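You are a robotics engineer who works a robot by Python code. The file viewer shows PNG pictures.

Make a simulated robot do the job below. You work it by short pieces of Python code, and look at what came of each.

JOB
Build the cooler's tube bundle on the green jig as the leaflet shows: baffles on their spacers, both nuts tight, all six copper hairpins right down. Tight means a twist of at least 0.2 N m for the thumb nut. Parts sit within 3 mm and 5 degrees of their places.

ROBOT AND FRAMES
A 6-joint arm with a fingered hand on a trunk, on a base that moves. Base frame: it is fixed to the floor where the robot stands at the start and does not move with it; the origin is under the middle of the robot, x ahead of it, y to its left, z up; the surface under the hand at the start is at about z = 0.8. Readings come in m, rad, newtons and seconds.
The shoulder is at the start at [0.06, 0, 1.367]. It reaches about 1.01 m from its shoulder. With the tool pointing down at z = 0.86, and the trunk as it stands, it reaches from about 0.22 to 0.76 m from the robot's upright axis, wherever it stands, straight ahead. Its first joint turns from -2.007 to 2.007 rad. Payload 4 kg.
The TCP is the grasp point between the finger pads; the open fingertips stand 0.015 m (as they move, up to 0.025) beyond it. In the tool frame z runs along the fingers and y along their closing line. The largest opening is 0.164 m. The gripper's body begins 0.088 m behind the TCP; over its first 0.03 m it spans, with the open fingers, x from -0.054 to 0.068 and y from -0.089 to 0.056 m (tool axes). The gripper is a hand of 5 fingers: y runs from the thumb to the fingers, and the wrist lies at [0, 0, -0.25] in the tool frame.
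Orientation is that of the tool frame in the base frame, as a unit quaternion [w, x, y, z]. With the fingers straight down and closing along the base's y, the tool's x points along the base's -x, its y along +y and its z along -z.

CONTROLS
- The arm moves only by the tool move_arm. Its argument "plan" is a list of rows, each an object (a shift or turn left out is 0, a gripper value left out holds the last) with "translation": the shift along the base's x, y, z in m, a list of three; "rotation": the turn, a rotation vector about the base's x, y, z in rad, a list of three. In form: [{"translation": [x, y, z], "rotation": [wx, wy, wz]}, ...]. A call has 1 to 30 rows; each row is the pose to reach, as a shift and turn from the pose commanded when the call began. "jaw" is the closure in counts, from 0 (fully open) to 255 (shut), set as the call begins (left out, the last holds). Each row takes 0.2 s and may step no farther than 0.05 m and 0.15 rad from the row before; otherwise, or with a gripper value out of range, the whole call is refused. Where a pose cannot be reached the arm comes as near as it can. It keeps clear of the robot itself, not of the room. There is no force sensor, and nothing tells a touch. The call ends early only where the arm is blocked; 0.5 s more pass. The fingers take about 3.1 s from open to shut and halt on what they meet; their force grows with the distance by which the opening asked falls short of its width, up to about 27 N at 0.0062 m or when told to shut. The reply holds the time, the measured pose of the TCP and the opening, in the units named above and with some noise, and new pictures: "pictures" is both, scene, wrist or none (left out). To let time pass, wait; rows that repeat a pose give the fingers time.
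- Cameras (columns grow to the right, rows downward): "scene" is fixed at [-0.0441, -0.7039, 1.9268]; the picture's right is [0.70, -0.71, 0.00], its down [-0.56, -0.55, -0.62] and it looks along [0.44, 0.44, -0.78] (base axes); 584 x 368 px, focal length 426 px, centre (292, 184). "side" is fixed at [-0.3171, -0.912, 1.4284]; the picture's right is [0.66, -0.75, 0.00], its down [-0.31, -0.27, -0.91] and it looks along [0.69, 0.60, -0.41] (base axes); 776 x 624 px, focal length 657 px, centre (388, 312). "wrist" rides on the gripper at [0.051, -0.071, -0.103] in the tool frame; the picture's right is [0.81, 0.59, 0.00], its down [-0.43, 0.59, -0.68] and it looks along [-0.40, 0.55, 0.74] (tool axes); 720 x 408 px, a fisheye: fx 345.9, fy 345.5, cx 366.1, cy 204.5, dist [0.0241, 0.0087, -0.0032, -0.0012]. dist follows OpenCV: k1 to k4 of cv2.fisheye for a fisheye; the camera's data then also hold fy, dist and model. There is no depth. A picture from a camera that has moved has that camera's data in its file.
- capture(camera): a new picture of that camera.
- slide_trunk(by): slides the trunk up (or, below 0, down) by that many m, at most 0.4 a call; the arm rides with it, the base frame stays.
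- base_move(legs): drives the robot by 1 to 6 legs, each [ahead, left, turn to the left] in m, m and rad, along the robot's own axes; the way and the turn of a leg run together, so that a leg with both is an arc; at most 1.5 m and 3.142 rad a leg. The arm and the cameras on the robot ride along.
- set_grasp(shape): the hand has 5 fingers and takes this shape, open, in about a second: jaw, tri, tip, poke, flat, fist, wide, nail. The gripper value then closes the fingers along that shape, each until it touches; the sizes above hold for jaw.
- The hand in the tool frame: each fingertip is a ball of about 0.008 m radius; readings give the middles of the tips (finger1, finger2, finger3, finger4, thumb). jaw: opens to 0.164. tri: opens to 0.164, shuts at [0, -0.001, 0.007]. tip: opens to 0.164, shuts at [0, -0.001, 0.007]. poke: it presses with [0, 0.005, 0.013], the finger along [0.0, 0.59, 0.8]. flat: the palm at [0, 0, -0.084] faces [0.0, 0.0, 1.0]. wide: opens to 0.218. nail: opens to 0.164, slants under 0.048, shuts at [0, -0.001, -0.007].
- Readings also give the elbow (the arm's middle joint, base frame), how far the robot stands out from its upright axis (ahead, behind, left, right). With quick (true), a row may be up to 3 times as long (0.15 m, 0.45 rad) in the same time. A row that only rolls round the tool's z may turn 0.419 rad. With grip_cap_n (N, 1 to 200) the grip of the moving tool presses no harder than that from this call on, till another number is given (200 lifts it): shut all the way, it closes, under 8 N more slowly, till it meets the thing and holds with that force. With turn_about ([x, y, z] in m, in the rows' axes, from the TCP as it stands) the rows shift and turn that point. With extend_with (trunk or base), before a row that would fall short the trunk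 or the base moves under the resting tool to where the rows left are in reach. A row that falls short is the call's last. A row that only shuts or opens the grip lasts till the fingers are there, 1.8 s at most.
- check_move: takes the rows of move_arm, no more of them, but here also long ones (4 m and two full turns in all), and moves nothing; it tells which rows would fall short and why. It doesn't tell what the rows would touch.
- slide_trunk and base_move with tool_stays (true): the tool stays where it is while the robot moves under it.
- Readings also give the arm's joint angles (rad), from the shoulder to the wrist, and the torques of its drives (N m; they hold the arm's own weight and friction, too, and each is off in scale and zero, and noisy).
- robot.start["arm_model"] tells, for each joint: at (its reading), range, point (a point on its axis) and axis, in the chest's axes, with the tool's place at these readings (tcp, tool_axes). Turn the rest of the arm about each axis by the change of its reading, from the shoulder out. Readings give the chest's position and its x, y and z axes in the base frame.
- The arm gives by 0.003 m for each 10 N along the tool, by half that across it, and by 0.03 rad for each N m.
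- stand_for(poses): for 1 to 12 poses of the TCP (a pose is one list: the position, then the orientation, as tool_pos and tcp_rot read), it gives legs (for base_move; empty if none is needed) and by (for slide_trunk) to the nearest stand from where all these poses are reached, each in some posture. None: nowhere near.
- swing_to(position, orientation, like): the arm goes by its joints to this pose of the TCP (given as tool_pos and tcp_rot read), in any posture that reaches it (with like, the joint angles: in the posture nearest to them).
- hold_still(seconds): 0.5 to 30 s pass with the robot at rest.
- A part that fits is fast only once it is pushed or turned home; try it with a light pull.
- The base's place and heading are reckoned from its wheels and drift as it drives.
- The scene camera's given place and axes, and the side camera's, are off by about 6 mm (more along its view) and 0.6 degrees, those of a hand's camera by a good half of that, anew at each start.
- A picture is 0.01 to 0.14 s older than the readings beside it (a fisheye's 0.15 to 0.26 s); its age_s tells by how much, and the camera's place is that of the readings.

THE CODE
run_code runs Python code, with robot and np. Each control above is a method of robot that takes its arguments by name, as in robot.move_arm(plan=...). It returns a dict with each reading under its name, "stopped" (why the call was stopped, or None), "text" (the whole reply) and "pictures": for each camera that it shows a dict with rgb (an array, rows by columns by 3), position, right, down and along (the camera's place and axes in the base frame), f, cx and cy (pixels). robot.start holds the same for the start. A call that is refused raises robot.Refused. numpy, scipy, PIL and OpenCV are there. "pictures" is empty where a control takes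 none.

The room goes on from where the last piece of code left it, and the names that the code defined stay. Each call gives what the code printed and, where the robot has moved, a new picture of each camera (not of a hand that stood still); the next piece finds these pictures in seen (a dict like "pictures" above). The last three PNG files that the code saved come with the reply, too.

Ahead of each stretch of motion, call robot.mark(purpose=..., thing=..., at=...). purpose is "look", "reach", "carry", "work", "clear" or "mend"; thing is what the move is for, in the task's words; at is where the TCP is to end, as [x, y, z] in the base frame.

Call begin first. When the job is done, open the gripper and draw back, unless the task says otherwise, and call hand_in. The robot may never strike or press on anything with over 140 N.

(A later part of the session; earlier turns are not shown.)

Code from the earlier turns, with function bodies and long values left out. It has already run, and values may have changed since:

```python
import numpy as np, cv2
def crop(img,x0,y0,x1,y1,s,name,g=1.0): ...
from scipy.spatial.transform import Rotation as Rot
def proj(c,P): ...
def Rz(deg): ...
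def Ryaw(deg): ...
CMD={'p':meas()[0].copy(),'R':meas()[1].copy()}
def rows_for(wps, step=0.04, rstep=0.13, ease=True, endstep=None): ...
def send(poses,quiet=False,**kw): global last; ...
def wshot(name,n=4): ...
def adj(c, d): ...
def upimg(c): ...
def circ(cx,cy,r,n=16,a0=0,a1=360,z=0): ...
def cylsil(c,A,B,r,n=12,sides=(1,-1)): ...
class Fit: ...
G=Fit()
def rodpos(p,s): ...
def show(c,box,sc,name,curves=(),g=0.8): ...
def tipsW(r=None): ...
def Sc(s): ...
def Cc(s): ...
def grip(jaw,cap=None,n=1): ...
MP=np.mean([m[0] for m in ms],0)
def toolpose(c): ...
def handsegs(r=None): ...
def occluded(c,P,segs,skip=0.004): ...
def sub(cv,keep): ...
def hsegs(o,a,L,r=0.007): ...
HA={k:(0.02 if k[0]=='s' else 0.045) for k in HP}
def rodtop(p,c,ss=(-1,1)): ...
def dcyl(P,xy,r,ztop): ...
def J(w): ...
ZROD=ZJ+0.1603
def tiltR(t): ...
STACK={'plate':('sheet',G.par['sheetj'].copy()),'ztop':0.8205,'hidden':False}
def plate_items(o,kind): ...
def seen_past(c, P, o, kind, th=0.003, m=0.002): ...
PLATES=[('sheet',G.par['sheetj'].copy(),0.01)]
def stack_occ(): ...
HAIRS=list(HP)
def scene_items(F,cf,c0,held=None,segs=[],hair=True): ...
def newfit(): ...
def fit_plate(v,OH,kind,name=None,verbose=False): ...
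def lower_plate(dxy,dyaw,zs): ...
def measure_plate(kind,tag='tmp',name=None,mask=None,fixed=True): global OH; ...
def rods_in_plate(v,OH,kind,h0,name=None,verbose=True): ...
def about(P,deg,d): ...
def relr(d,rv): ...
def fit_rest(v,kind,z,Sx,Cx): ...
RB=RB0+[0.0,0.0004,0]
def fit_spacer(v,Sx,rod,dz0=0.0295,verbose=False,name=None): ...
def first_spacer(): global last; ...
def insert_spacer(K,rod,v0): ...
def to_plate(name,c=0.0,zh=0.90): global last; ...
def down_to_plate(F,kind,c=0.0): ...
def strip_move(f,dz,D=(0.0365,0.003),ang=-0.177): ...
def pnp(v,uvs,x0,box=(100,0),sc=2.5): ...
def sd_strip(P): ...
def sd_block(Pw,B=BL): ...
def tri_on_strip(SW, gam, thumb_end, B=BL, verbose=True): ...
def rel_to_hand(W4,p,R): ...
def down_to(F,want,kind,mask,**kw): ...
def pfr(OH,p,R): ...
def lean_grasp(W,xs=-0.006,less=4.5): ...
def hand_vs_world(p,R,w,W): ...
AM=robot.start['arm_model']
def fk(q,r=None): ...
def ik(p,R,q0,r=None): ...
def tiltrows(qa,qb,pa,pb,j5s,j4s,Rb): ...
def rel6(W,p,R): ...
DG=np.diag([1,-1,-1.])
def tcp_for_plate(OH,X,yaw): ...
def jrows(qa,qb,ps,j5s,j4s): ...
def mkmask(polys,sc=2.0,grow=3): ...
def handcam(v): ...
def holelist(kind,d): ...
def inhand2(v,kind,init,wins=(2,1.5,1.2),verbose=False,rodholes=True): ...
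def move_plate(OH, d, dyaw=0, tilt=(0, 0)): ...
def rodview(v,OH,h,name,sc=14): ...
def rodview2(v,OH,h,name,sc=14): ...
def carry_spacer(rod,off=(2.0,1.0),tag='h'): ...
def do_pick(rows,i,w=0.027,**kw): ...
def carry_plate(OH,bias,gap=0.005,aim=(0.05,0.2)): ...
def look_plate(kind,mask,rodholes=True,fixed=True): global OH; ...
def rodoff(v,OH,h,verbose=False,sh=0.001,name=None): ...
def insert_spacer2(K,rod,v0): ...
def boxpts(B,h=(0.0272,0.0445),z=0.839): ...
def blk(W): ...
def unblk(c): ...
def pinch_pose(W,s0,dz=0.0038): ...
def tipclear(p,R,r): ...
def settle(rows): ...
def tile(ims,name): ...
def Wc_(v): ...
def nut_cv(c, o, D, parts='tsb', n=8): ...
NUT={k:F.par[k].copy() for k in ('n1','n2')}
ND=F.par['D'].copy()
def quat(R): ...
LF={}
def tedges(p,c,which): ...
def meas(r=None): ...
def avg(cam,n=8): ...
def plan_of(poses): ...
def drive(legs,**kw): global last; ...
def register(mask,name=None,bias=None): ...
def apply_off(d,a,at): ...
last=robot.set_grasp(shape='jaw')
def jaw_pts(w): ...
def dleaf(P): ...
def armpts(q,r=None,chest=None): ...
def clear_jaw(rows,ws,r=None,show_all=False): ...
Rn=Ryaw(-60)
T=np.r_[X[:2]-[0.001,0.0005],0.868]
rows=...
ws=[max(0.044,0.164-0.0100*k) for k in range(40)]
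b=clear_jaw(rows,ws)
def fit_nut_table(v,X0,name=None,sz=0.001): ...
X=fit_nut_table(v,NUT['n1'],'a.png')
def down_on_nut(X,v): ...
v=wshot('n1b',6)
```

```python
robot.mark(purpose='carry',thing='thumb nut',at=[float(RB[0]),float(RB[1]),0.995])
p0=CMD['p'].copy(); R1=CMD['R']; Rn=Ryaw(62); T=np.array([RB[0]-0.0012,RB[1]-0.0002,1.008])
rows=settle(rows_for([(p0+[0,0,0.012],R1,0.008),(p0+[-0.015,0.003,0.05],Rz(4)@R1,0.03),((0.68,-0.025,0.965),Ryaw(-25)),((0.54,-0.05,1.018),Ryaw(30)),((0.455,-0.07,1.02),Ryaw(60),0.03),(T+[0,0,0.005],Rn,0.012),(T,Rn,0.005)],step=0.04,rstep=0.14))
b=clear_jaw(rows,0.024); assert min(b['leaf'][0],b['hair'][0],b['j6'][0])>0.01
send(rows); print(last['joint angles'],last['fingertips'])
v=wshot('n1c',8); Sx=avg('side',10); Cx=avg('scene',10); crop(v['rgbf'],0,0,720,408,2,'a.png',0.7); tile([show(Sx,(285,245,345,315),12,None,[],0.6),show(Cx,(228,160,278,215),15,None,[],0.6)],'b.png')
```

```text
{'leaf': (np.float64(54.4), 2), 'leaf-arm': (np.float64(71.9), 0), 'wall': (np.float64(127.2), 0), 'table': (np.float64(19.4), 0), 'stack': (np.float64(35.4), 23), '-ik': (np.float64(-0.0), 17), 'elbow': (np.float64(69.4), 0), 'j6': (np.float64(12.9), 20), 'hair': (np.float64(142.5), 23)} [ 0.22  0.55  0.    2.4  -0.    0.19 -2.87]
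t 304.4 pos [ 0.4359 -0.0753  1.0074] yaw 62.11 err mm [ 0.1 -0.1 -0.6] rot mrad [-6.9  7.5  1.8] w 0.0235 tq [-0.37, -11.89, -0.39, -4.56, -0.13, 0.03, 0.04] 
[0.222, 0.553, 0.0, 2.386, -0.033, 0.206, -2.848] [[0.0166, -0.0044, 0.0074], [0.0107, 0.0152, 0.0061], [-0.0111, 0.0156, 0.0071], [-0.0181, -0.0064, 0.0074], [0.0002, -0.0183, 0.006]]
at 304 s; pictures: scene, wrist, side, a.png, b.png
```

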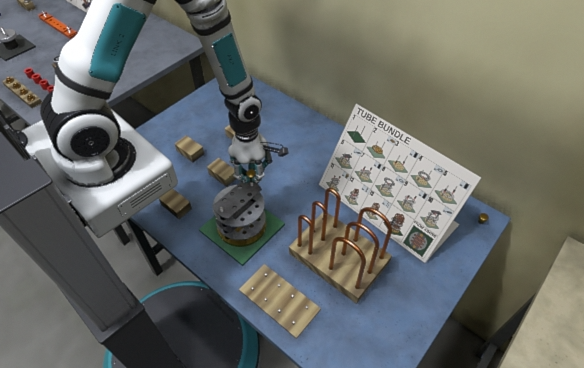

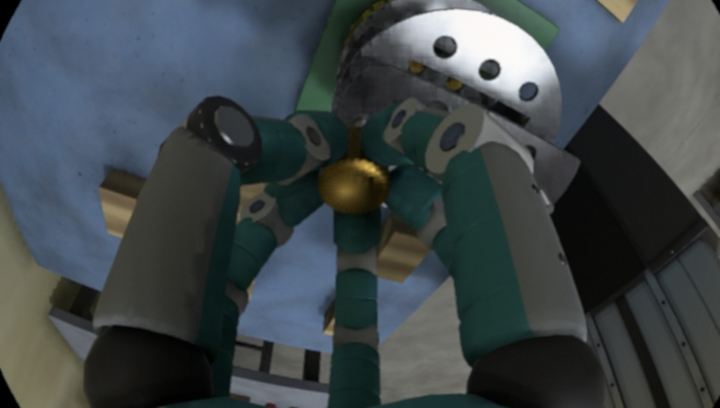

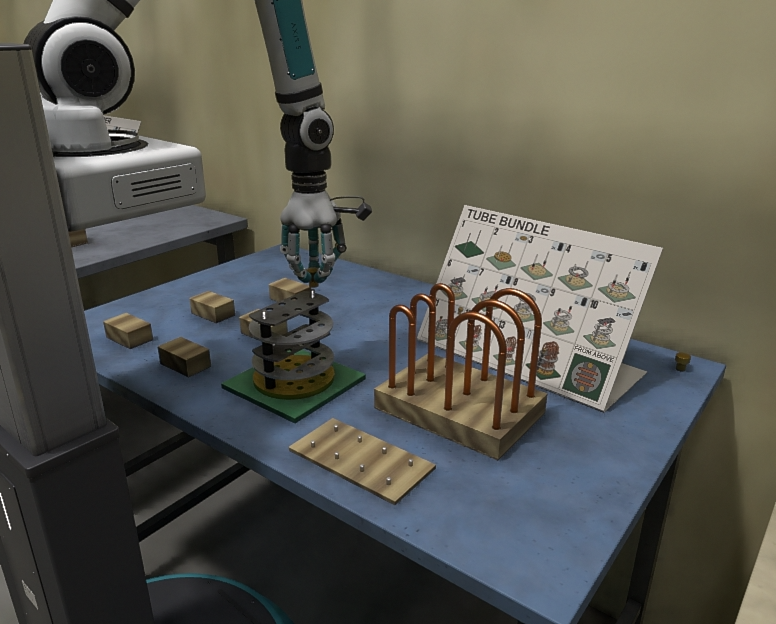

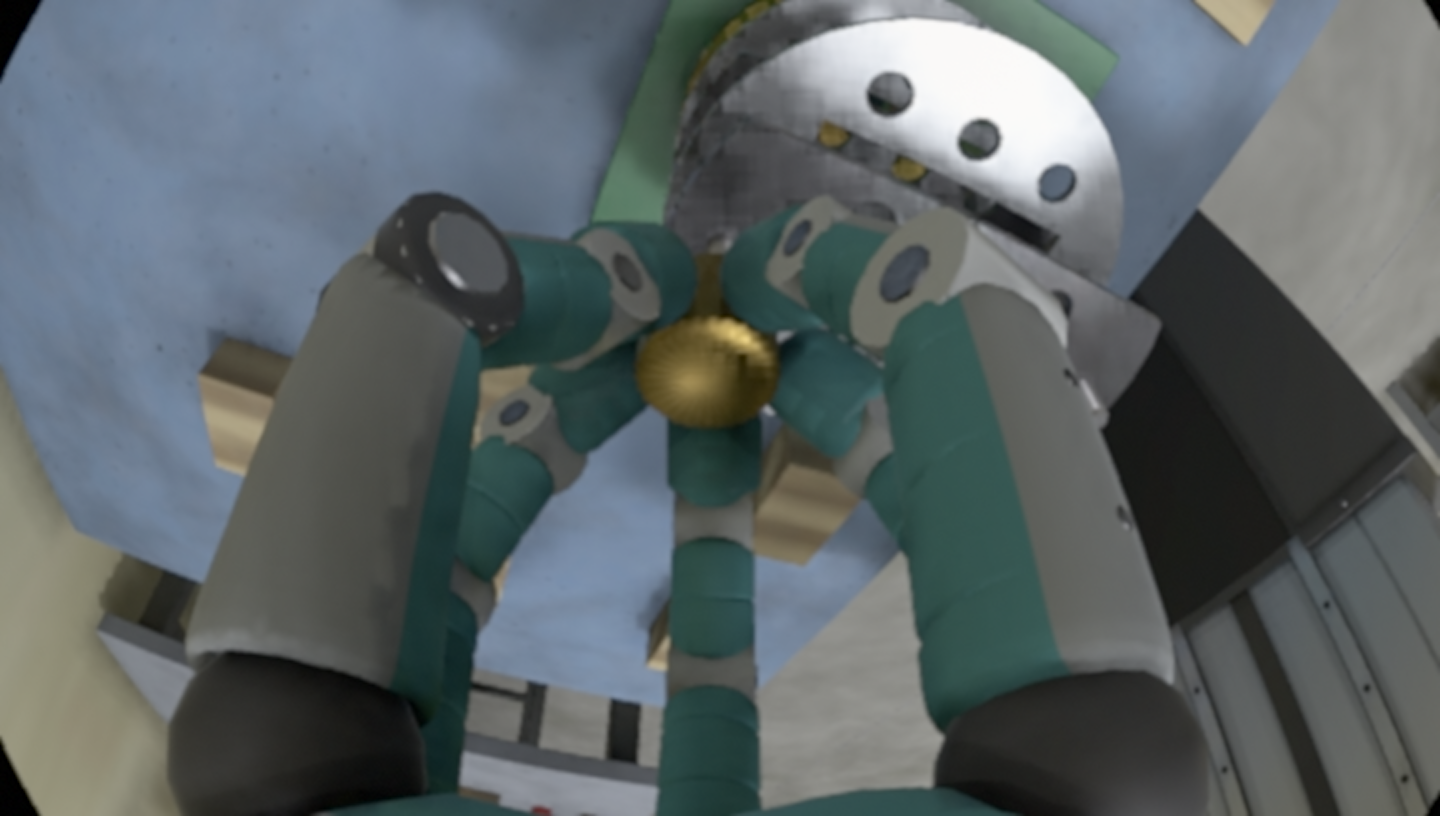

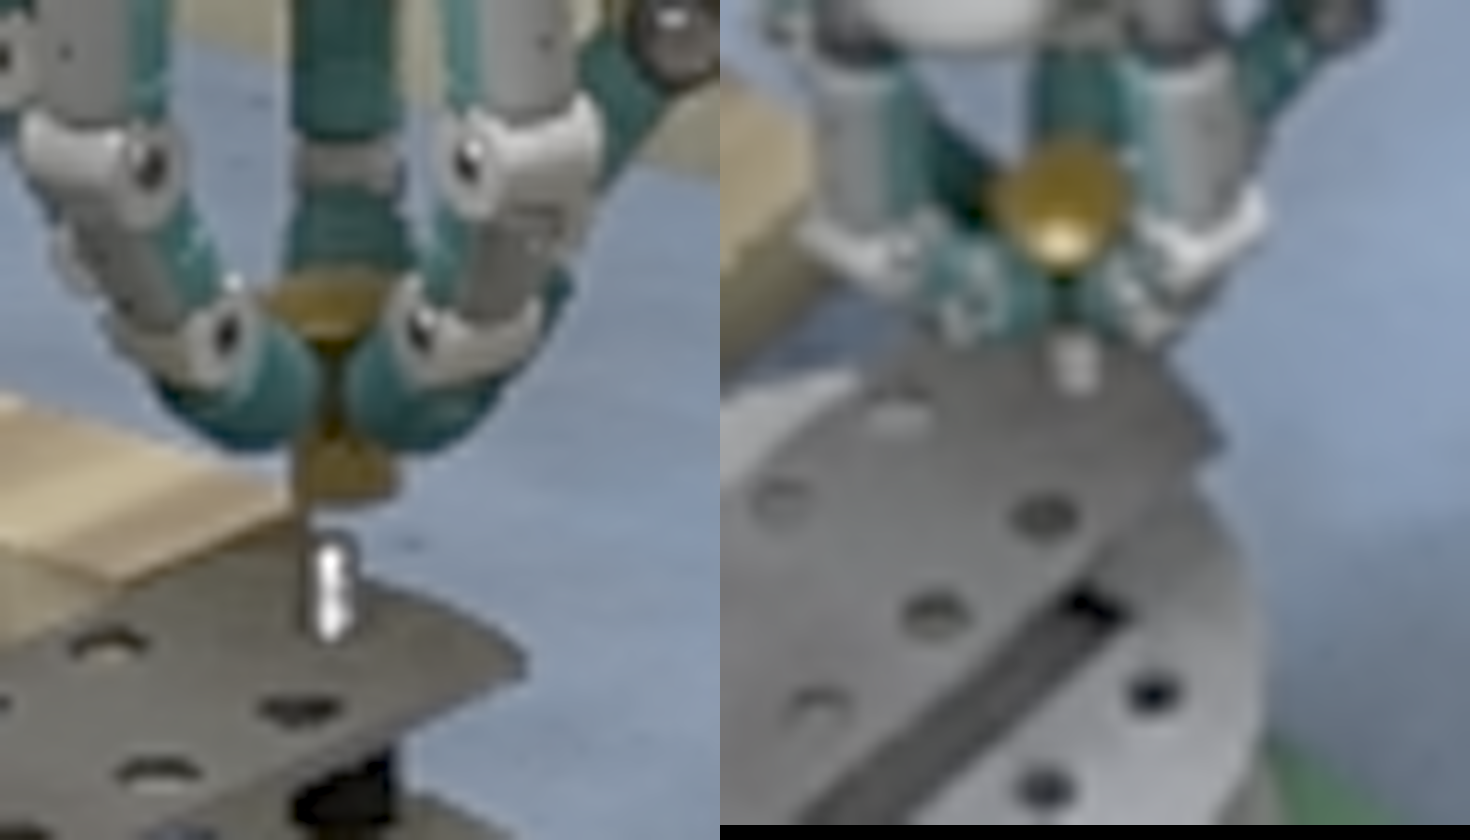

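```python
import inspect
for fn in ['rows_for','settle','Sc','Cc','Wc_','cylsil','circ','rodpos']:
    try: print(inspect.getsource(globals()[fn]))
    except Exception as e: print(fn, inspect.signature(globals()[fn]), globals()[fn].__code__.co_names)
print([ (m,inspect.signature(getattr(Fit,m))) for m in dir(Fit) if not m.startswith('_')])
print(G.par.keys()); print(ND, STACK, PLATES)
v=wshot('n1c',8); Sx=avg('scene',16); Cx=avg('side',16)
crop(v['rgbf'],0,0,720,408,2,'w.png',0.7)
print(last['fingertips'], meas())
```

```text
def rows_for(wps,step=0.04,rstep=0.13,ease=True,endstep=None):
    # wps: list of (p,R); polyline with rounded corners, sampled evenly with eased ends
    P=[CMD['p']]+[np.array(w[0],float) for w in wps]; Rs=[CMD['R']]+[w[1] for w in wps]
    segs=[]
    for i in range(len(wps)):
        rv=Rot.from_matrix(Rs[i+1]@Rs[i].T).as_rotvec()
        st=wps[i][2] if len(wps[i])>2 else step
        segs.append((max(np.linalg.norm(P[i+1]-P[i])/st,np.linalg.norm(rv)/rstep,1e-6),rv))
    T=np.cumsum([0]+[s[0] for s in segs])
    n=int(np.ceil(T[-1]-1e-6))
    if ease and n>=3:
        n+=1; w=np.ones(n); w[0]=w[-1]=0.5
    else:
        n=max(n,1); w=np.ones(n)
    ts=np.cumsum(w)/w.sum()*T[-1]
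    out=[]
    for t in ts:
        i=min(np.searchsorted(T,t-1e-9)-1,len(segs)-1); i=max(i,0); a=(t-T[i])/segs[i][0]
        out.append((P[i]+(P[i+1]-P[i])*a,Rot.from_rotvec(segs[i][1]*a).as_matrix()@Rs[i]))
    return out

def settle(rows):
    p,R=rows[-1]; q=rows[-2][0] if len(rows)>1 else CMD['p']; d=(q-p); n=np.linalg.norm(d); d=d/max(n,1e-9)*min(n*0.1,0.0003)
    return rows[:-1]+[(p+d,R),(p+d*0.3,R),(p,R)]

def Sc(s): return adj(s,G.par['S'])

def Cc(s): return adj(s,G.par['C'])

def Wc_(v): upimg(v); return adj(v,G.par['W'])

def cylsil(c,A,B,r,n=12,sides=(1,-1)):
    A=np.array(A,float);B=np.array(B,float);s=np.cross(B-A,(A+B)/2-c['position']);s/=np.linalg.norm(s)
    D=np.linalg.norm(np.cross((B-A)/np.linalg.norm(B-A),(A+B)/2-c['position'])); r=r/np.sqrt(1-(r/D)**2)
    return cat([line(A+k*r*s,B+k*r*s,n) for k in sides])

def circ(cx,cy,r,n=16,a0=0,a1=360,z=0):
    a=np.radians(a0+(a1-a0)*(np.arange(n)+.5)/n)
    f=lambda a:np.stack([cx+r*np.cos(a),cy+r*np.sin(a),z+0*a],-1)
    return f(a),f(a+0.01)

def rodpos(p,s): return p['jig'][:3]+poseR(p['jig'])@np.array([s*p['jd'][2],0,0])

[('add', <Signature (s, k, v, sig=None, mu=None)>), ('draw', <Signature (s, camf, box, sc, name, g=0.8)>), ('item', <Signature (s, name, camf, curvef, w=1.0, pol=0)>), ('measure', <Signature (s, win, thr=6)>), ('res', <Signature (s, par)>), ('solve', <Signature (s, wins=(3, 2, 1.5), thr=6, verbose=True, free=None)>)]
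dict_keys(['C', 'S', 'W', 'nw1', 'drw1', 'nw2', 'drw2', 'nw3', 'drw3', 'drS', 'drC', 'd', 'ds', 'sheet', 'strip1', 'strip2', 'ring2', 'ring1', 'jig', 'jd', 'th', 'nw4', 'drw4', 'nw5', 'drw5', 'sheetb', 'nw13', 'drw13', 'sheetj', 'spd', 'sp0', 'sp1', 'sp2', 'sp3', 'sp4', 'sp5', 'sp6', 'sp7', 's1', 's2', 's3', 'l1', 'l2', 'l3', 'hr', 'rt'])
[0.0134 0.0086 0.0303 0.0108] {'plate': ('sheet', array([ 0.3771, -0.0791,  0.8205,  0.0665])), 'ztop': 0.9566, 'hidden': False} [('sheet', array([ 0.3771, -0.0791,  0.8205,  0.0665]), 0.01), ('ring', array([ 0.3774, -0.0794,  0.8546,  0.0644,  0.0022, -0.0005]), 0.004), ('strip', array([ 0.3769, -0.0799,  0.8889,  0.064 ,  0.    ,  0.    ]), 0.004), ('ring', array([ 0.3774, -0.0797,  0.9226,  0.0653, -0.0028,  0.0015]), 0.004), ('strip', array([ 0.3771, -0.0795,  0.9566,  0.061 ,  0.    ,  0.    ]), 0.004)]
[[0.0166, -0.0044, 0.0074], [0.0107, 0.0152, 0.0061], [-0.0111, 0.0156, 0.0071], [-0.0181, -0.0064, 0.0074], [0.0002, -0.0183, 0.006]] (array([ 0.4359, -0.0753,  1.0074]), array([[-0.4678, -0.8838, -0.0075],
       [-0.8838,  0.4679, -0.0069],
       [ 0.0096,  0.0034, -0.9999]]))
at 304 s; pictures: w.png
```

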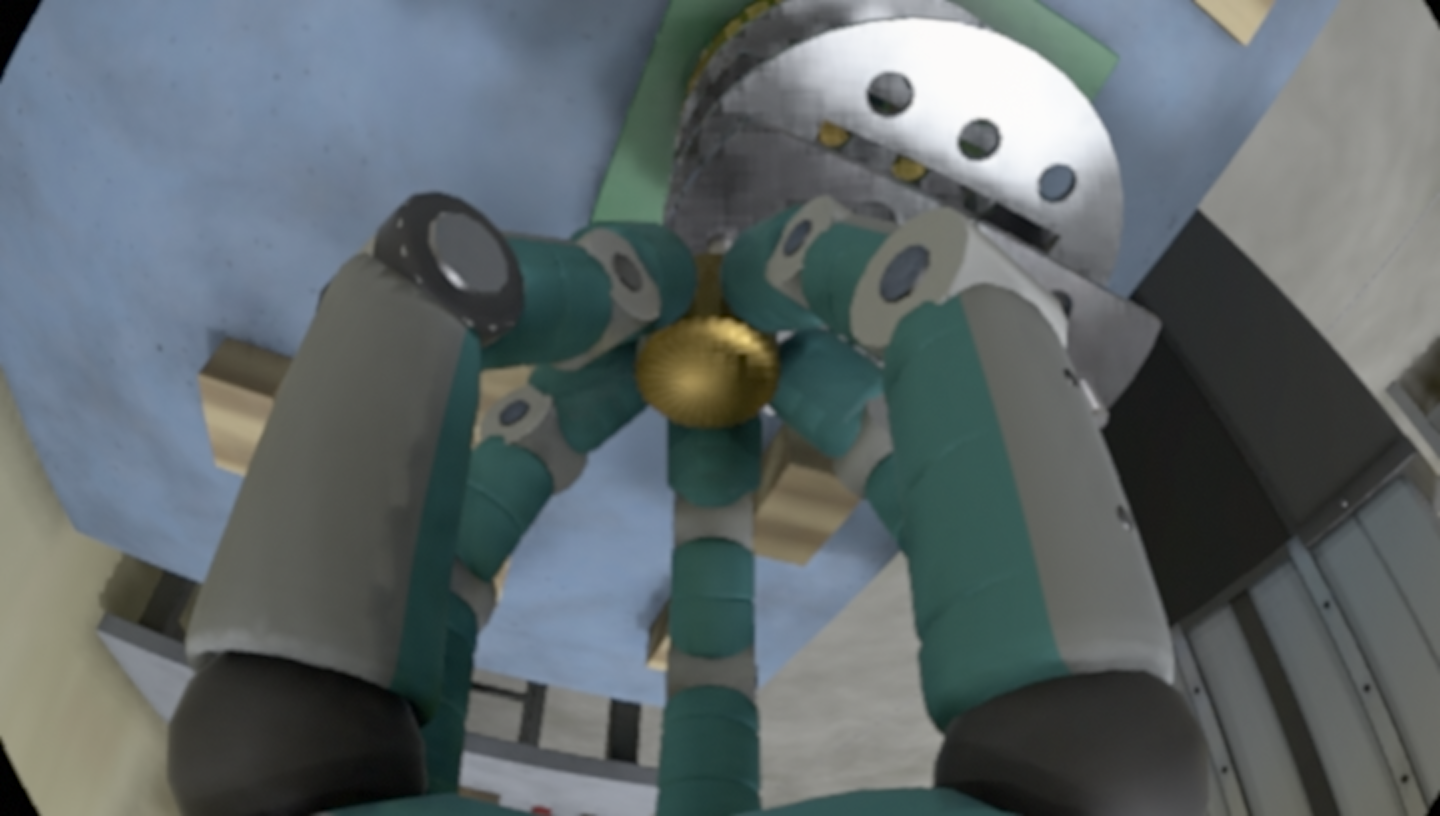

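```python
tp,tR=meas()
o0=np.r_[tp+tR@DG@np.array([0.0009,0.0006,0])+tR@np.array([0,0,0.0313]),0,0]; print(o0, rodpos(G.par,1), G.par['rt'])
ims=[]
for c,sc,hw in ((Wc_(v),7,45),(Sc(Sx),14,22),(Cc(Cx),14,22)):
    u=proj(c,o0[:3]+[0,0,0.008]).astype(int); box=(u[0]-hw,u[1]-hw,u[0]+hw,u[1]+hw)
    ims.append(show(c,box,sc,None,[nut_cv(c,o0,ND,'tUsb')[0],rodtop(G.par,c,(1,))[0]],0.7))
tile(ims,'a.png')
ims=[]
for c,sc,hw in ((Wc_(v),7,45),(Sc(Sx),14,22),(Cc(Cx),14,22)):
    u=proj(c,o0[:3]+[0,0,0.008]).astype(int); box=(u[0]-hw,u[1]-hw,u[0]+hw,u[1]+hw); print(box)
    ims.append(show(c,box,sc,None,[],0.7))
tile(ims,'b.png')
```

```text
[ 0.4358 -0.0766  0.9761  0.      0.    ] [ 0.437  -0.0754  0.8098] [0.003  0.1605]
(np.int64(313), np.int64(107), np.int64(403), np.int64(197))
(np.int64(230), np.int64(151), np.int64(274), np.int64(195))
(np.int64(288), np.int64(269), np.int64(332), np.int64(313))
at 304 s; pictures: a.png, b.png
```

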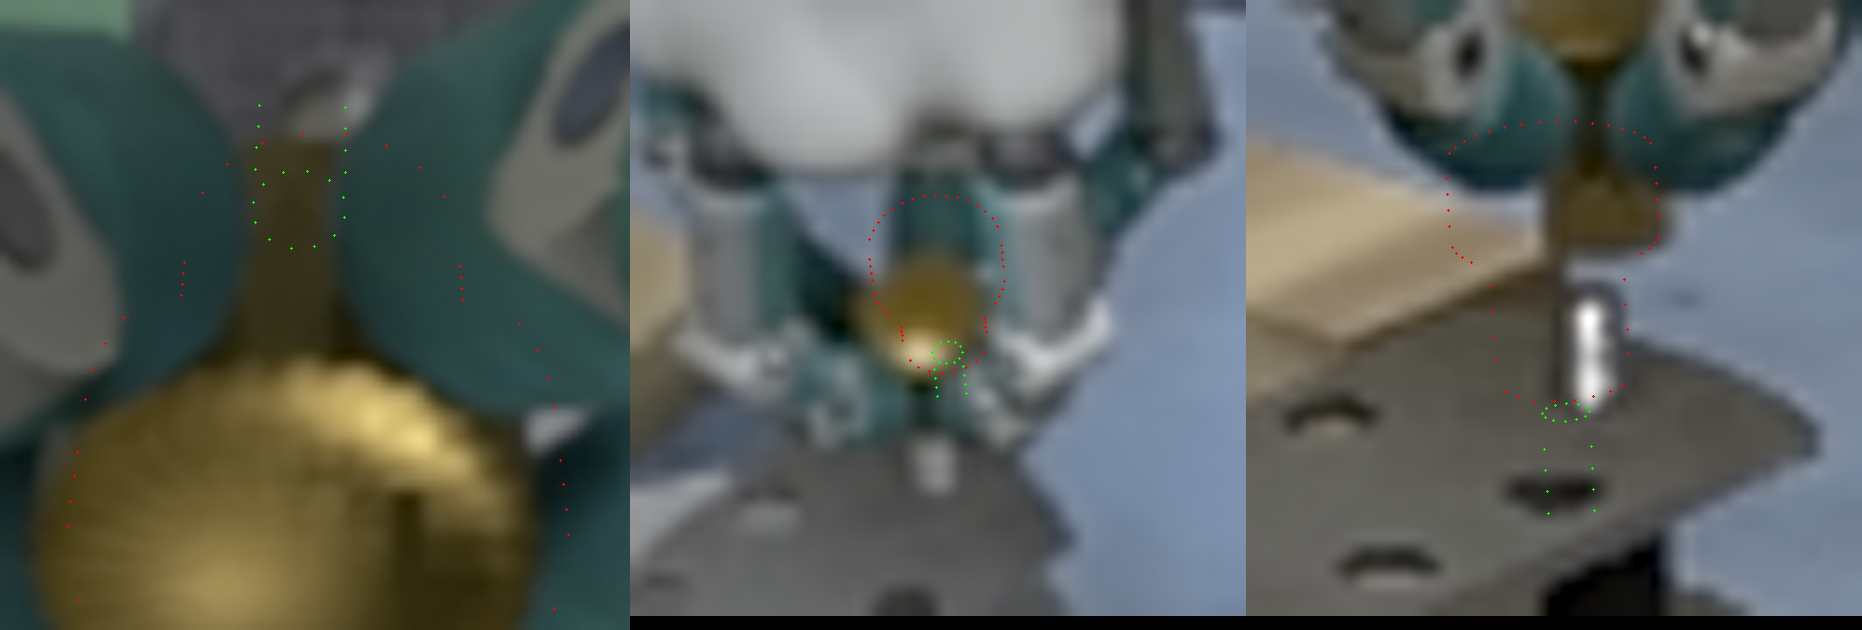

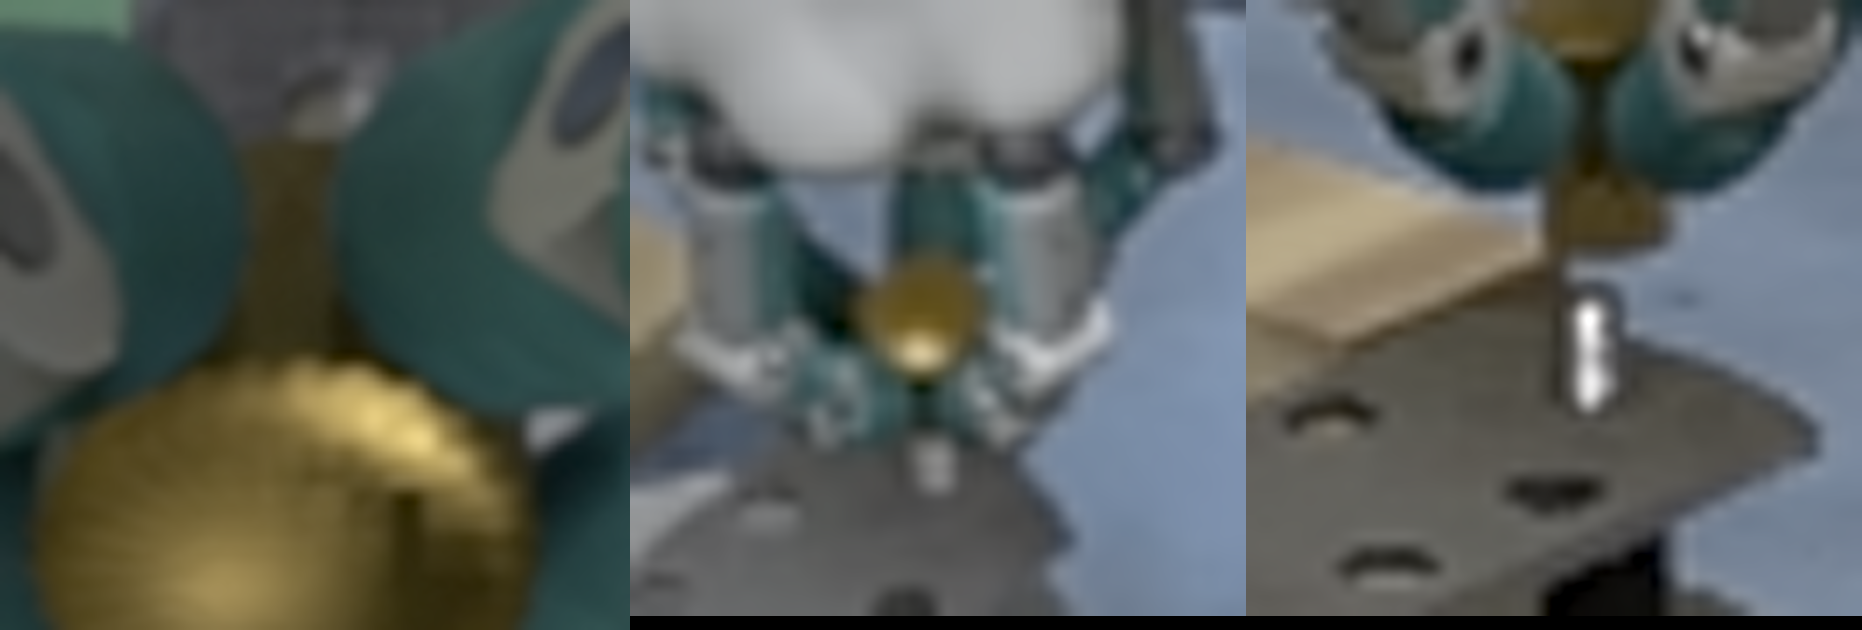

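```python
Sx,Cx=Cx,Sx   # S = side, C = scene
ims=[]
for c,sc,hw in ((Wc_(v),7,45),(Sc(Sx),14,22),(Cc(Cx),14,22)):
    u=proj(c,o0[:3]+[0,0,0.008]).astype(int); box=(u[0]-hw,u[1]-hw,u[0]+hw,u[1]+hw)
    ims.append(show(c,box,sc,None,[nut_cv(c,o0,ND,'tUsb')[0],rodtop(G.par,c,(1,))[0]],0.7))
tile(ims,'a.png')
c=Wc_(v); u=proj(c,o0[:3]+[0,0,0.025]).astype(int)
show(c,(u[0]-60,u[1]-75,u[0]+60,u[1]+55),7,'b.png',[nut_cv(c,o0,ND,'tnUsb')[0],rodtop(G.par,c,(1,))[0]],0.7);
```

```text
at 304 s; pictures: a.png, b.png
```

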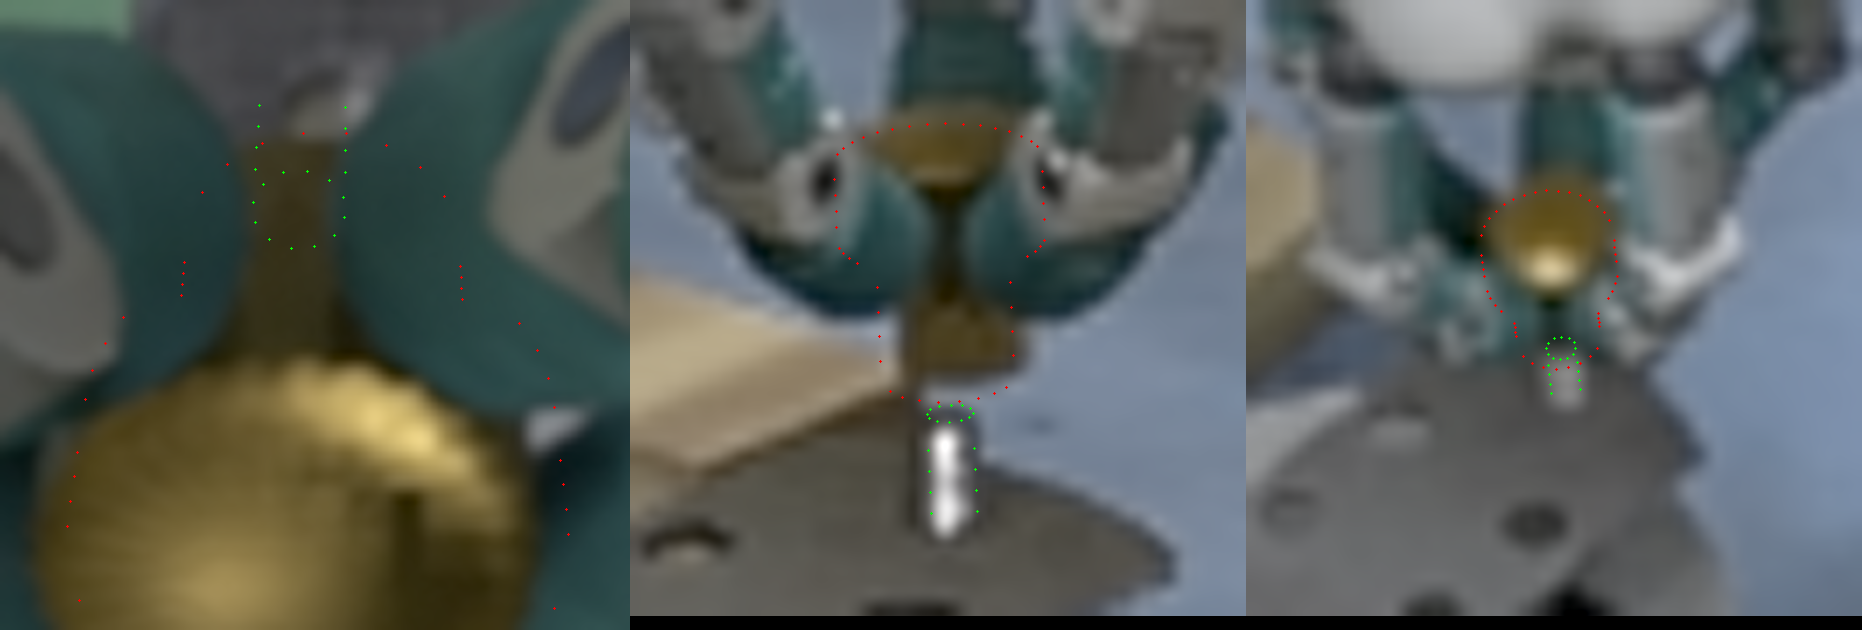

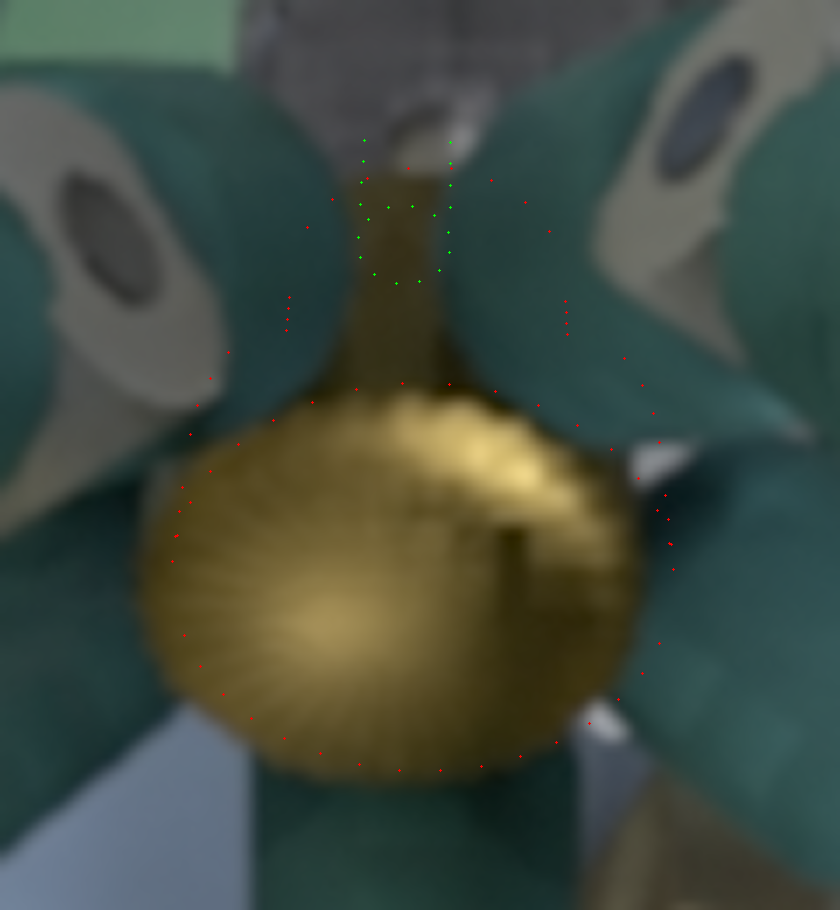

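```python
MASK_NUT=mkmask([[(170,816),(168,720),(190,640),(250,480),(320,290),(365,250),(385,215),(430,190),(480,205),(510,235),(570,238),(590,222),(660,222),(697,260),(697,310),(722,310),(724,260),(760,222),(820,195),(860,210),(900,222),(945,205),(975,225),(1040,280),(1075,330),(1110,410),(1150,560),(1175,670),(1210,740),(1210,816)]])
def fit_nut_held(v,Sx,Cx,s,o0,name='a.png',sig=[.003,.003,.003,.06,.06]):
    F=newfit(); v['mask']=MASK_NUT; upimg(v); upimg(Sx); upimg(Cx)
    c0=Wc_(v); cf=lambda p:adj(c0,p['n'])
    F.add('o',o0,sig)
    scene_items(F,cf,c0,None,handsegs(),hair=False)
    v2=dict(c0); v2['mask']=None
    cf2=lambda p:adj(v2,p['n'])
    rh,rs,H,hh=ND
    def topc(p,c,a0,a1,n=12):
        o=p['o']; R=tiltR(o[3:5]); cl=R.T@(c['position']-o[:3]); az=np.degrees(np.arctan2(-cl[1],-cl[0]))
        a,b=circ(0,0,p['rh'][0],n,az+a0,az+a1,H); return a@R.T+o[:3],b@R.T+o[:3]
    def botc(p,c,a0,a1,n=5):
        o=p['o']; R=tiltR(o[3:5]); cl=R.T@(c['position']-o[:3]); az=np.degrees(np.arctan2(-cl[1],-cl[0]))
        a,b=circ(0,0,rs,n,az+a0,az+a1,0); return a@R.T+o[:3],b@R.T+o[:3]
    def shank(p,c,z0,z1):
        o=p['o']; R=tiltR(o[3:5]); return cylsil(c,o[:3]+R@[0,0,z0],o[:3]+R@[0,0,z1],p['rs'][0],4)
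    F.add('rh',[rh],0.0002); F.add('rs',[rs],0.0003)
    F.item('wtop',cf2,lambda p,c:topc(p,c,-100,100,20))
    F.item('wbot',cf2,lambda p,c:botc(p,c,168,195,4))
    cs=Sc(Sx); cc=Cc(Cx); F.add('ds',np.zeros(6),[.0005]*3+[1e-5]*3); F.add('dc',np.zeros(6),[.0005]*3+[1e-5]*3)
    cfs=lambda p:adj(cs,p['ds']); cfc=lambda p:adj(cc,p['dc'])
    F.item('sshank',cfs,lambda p,c:shank(p,c,0.001,0.005)); F.item('sbot',cfs,lambda p,c:botc(p,c,130,230,6))
    F.item('stop',cfs,lambda p,c:topc(p,c,-30,30,6))
    F.item('srod',cfs,lambda p,c:cylsil(c,rodpos(p,s)+[0,0,0.1555],rodpos(p,s)+[0,0,0.159],0.00365,4,sides=(1,-1)))
    return F,cf,cf2,cfs,cfc
o1=o0+np.array([0.0015,-0.001,0.0025,0,0])
F,cf,cf2,cfs,cfc=fit_nut_held(v,Sx,Cx,1,o1)
free=['n','o','dr','ds','rh','rs']
F.solve((6,4,3,2,1.5),thr=4,free=free)
print({k:np.round(F.par[k],4) for k in free})
p=F.par; ims=[]
for c,sc,hw,dz in ((cf2(p),5,62,0.02),(cfs(p),14,22,0.008),(cfc(p),14,22,0.008)):
    u=proj(c,o0[:3]+[0,0,dz]).astype(int); box=(u[0]-hw,u[1]-hw,u[0]+hw,u[1]+hw)
    ims.append(show(c,box,sc,None,[nut_cv(c,p['o'],ND,'tnsb')[0],rodtop(G.par,c,(1,))[0]],0.7))
tile(ims,'a.png'); F.draw(cf,(280,0,620,230),4,'b.png')
```

```text
wtop:19/20,0.14 wbot:4/4,0.05 sshank:8/8,0.04 sbot:6/6,0.20 stop:6/6,0.16 srod:5/8,0.50
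n [ 0.14  0.06 -0.02  0.12 -0.12 -0.33] +- [2.84 2.95 3.   1.04 0.64 0.95]
o [438.   -76.62 978.28  19.4  -13.6 ] +- [ 0.89  0.95  0.76 18.55 18.52]
dr [0.1] +- [0.3]
ds [-0.04 -0.36 -0.02 -0.    0.   -0.  ] +- [0.46 0.33 0.5  0.01 0.01 0.01]
rh [13.31] +- [0.13]
rs [8.52] +- [0.2]
{'n': array([ 0.0001,  0.0001, -0.    ,  0.0001, -0.0001, -0.0003]), 'o': array([ 0.438 , -0.0766,  0.9783,  0.0194, -0.0136]), 'dr': array([0.0001]), 'ds': array([-0.    , -0.0004, -0.    , -0.    ,  0.    , -0.    ]), 'rh': array([0.0133]), 'rs': array([0.0085])}
at 304 s; pictures: a.png, b.png
```

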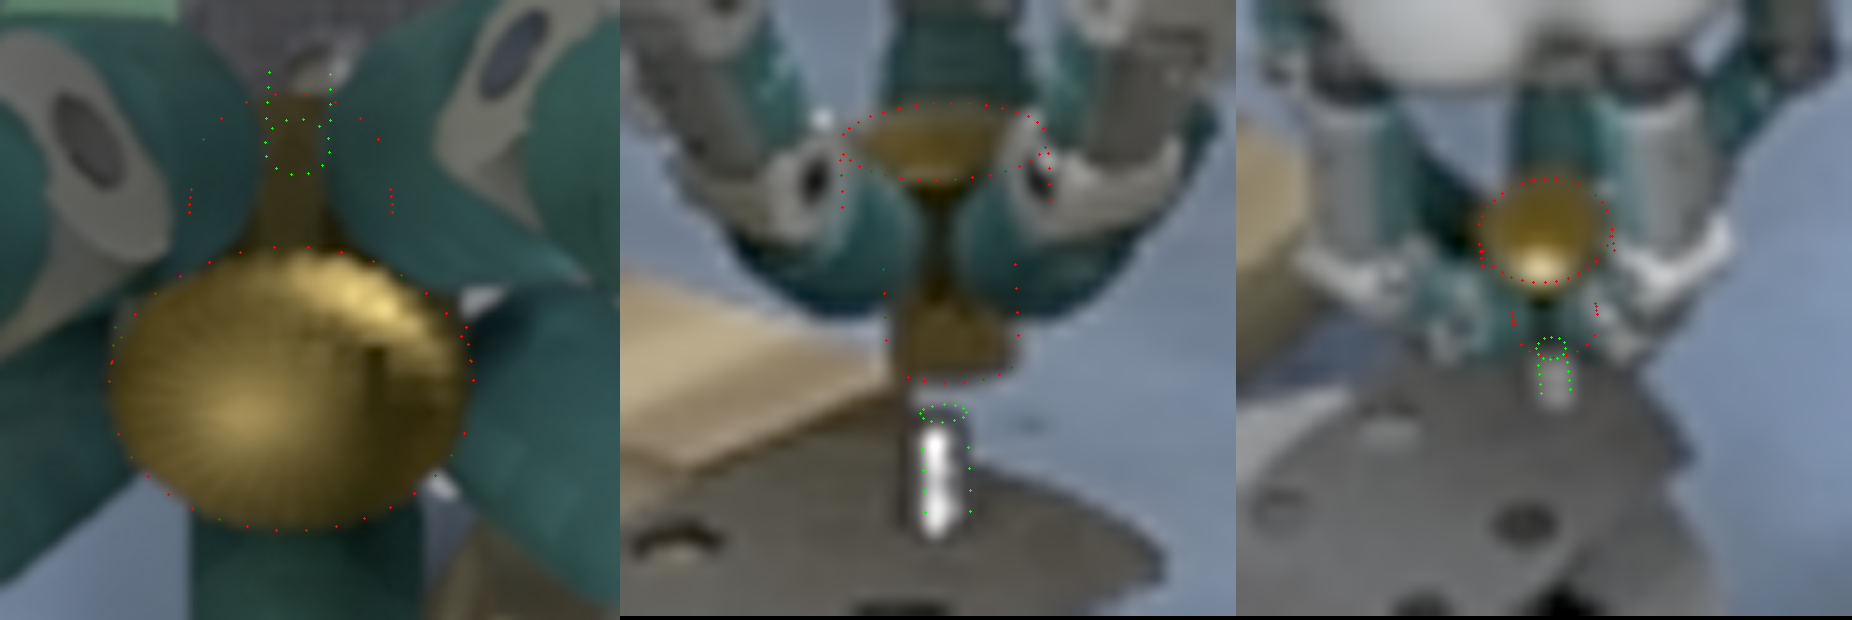

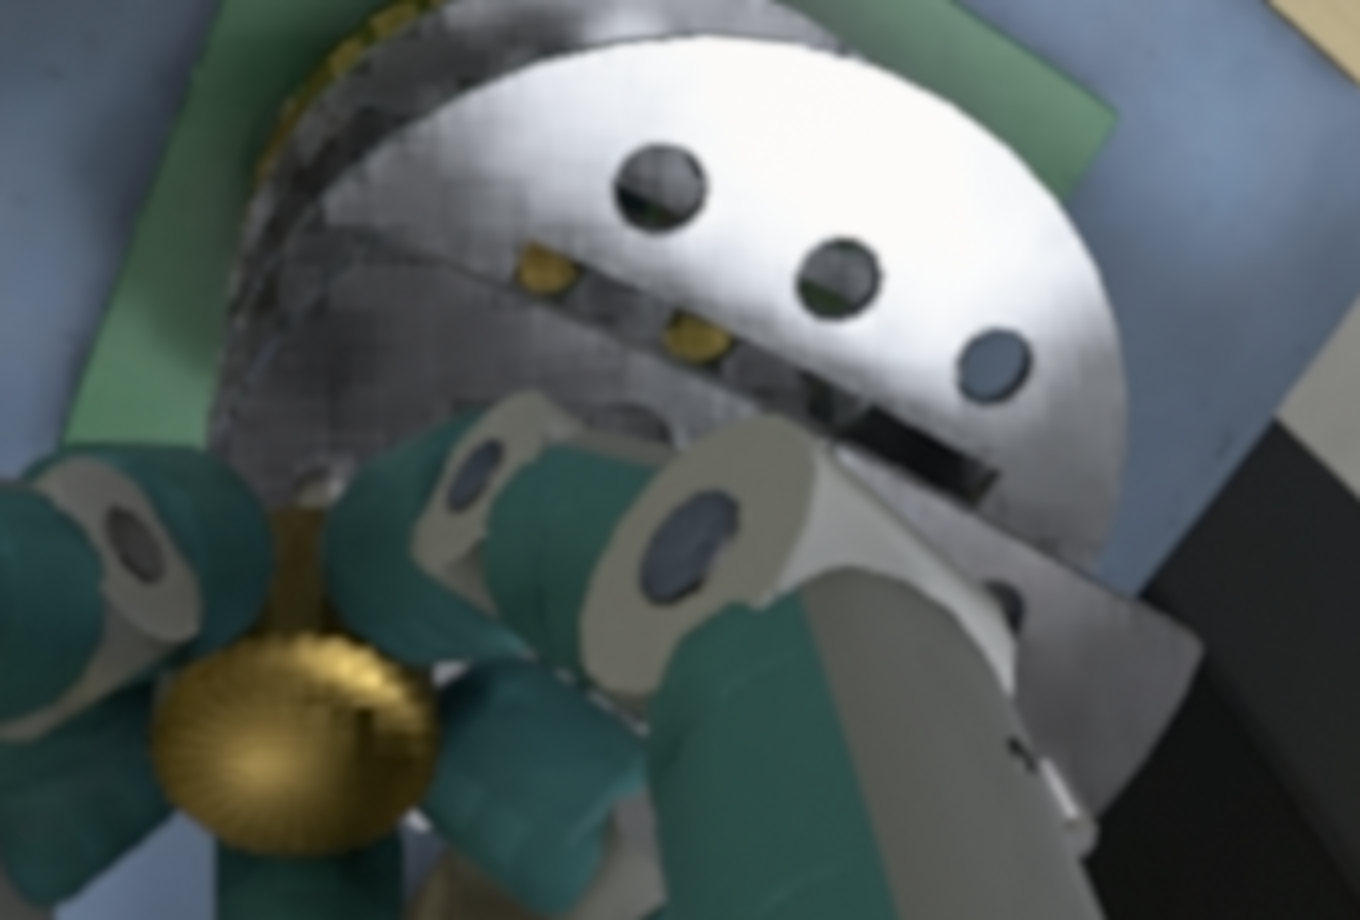

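```python
def fit_nut_held(v,Sx,Cx,s,o0,name='a.png',sig=[.003,.003,.003,.06,.06],side=True,wins=(6,4,3,2,1.5),mask=None,wb=(168,195)):
    F=newfit(); v['mask']=MASK_NUT if mask is None else mask; upimg(v); upimg(Sx); upimg(Cx)
    c0=Wc_(v); cf=lambda p:adj(c0,p['n'])
    scene_items(F,cf,c0,None,[],hair=False)
    F.solve(wins,thr=4,free=['n','dr'])
    F.add('o',o0,sig)
    v2=dict(c0); v2['mask']=None
    cf2=lambda p:adj(v2,p['n'])
    rh,rs,H,hh=ND
    def topc(p,c,a0,a1,n=12):
        o=p['o']; R=tiltR(o[3:5]); cl=R.T@(c['position']-o[:3]); az=np.degrees(np.arctan2(-cl[1],-cl[0]))
        a,b=circ(0,0,p['rh'][0],n,az+a0,az+a1,H); return a@R.T+o[:3],b@R.T+o[:3]
    def botc(p,c,a0,a1,n=5):
        o=p['o']; R=tiltR(o[3:5]); cl=R.T@(c['position']-o[:3]); az=np.degrees(np.arctan2(-cl[1],-cl[0]))
        a,b=circ(0,0,rs,n,az+a0,az+a1,0); return a@R.T+o[:3],b@R.T+o[:3]
    def shank(p,c,z0,z1):
        o=p['o']; R=tiltR(o[3:5]); return cylsil(c,o[:3]+R@[0,0,z0],o[:3]+R@[0,0,z1],p['rs'][0],4)
    F.add('rh',[rh],0.0002); F.add('rs',[rs],0.0003)
    F.item('wtop',cf2,lambda p,c:topc(p,c,-100,100,20))
    if wb: F.item('wbot',cf2,lambda p,c:botc(p,c,wb[0],wb[1],4))
    cs=Sc(Sx); cc=Cc(Cx); F.add('ds',np.zeros(6),[.0003]*3+[1e-5]*3)
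    cfs=lambda p:adj(cs,p['ds'])
    if side:
        F.item('sshank',cfs,lambda p,c:shank(p,c,0.001,0.005)); F.item('sbot',cfs,lambda p,c:botc(p,c,130,230,6))
        F.item('stop',cfs,lambda p,c:topc(p,c,-30,30,6))
    free=['n','o','dr','ds','rh','rs']
    F.solve(wins,thr=4,free=free)
    p=F.par; ims=[]
    for c,sc,hw,dz in ((cf2(p),5,62,0.02),(cfs(p),14,22,0.008),(cc,14,22,0.008)):
        u=proj(c,o0[:3]+[0,0,dz]).astype(int); box=(u[0]-hw,u[1]-hw,u[0]+hw,u[1]+hw)
        ims.append(show(c,box,sc,None,[nut_cv(c,p['o'],ND,'tnsb')[0],rodtop(G.par,c,(s,))[0]],0.7))
    tile(ims,name); F.draw(cf,(200,0,620,230),3,'b.png')
    tp,tR=toolpose(adj(c0,p['n'])) if False else (None,None)
    print('bottom - rod top mm',np.round((p['o'][:3]-np.r_[rodpos(p,s)[:2],ZROD])*1e3,2),'axis',np.round(tiltR(p['o'][3:5])[:,2]*1e3,1),'top-rod',np.round((p['o'][:3]+tiltR(p['o'][3:5])[:,2]*0.025-rodpos(p,s))[:2]*1e3,2))
    return F
F=fit_nut_held(v,Sx,Cx,1,o1)
```

```text
sheetr:5/5,0.11 ringr:10/10,0.59 striph:5/7,0.54 stripr:6/6,0.29 ringh:48/48,0.08 ringr:34/48,0.24 striph:7/96,0.19 stripr:20/45,0.55 jig:17/24,0.71
n [ 0.42 -3.85 -2.07 -1.92 -0.4  -1.53] +- [1.57 1.17 1.36 0.26 0.26 0.28]
dr [0.06] +- [0.04]
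sheetr:5/5,0.10 ringr:10/10,0.57 striph:5/7,0.53 stripr:6/6,0.29 ringh:48/48,0.07 ringr:33/48,0.24 striph:7/96,0.22 stripr:20/45,0.54 jig:17/24,0.74 wtop:10/20,0.21 wbot:3/4,0.50 sshank:8/8,0.04 sbot:6/6,0.11 stop:6/6,0.12
n [ 0.5  -3.71 -2.19 -1.93 -0.37 -1.51] +- [1.57 1.18 1.34 0.26 0.26 0.28]
o [436.71 -79.07 979.31  18.63 -55.75] +- [ 0.56  0.62  0.47 27.25 24.97]
dr [0.07] +- [0.04]
ds [-0.04  0.09 -0.    0.    0.    0.  ] +- [0.27 0.22 0.3  0.01 0.01 0.01]
rh [13.4] +- [0.18]
rs [8.51] +- [0.2]
bottom - rod top mm [-0.25 -3.66  9.17] axis [-55.7 -18.6 998.3] top-rod [-1.64 -4.12]
at 304 s; pictures: a.png, b.png
```

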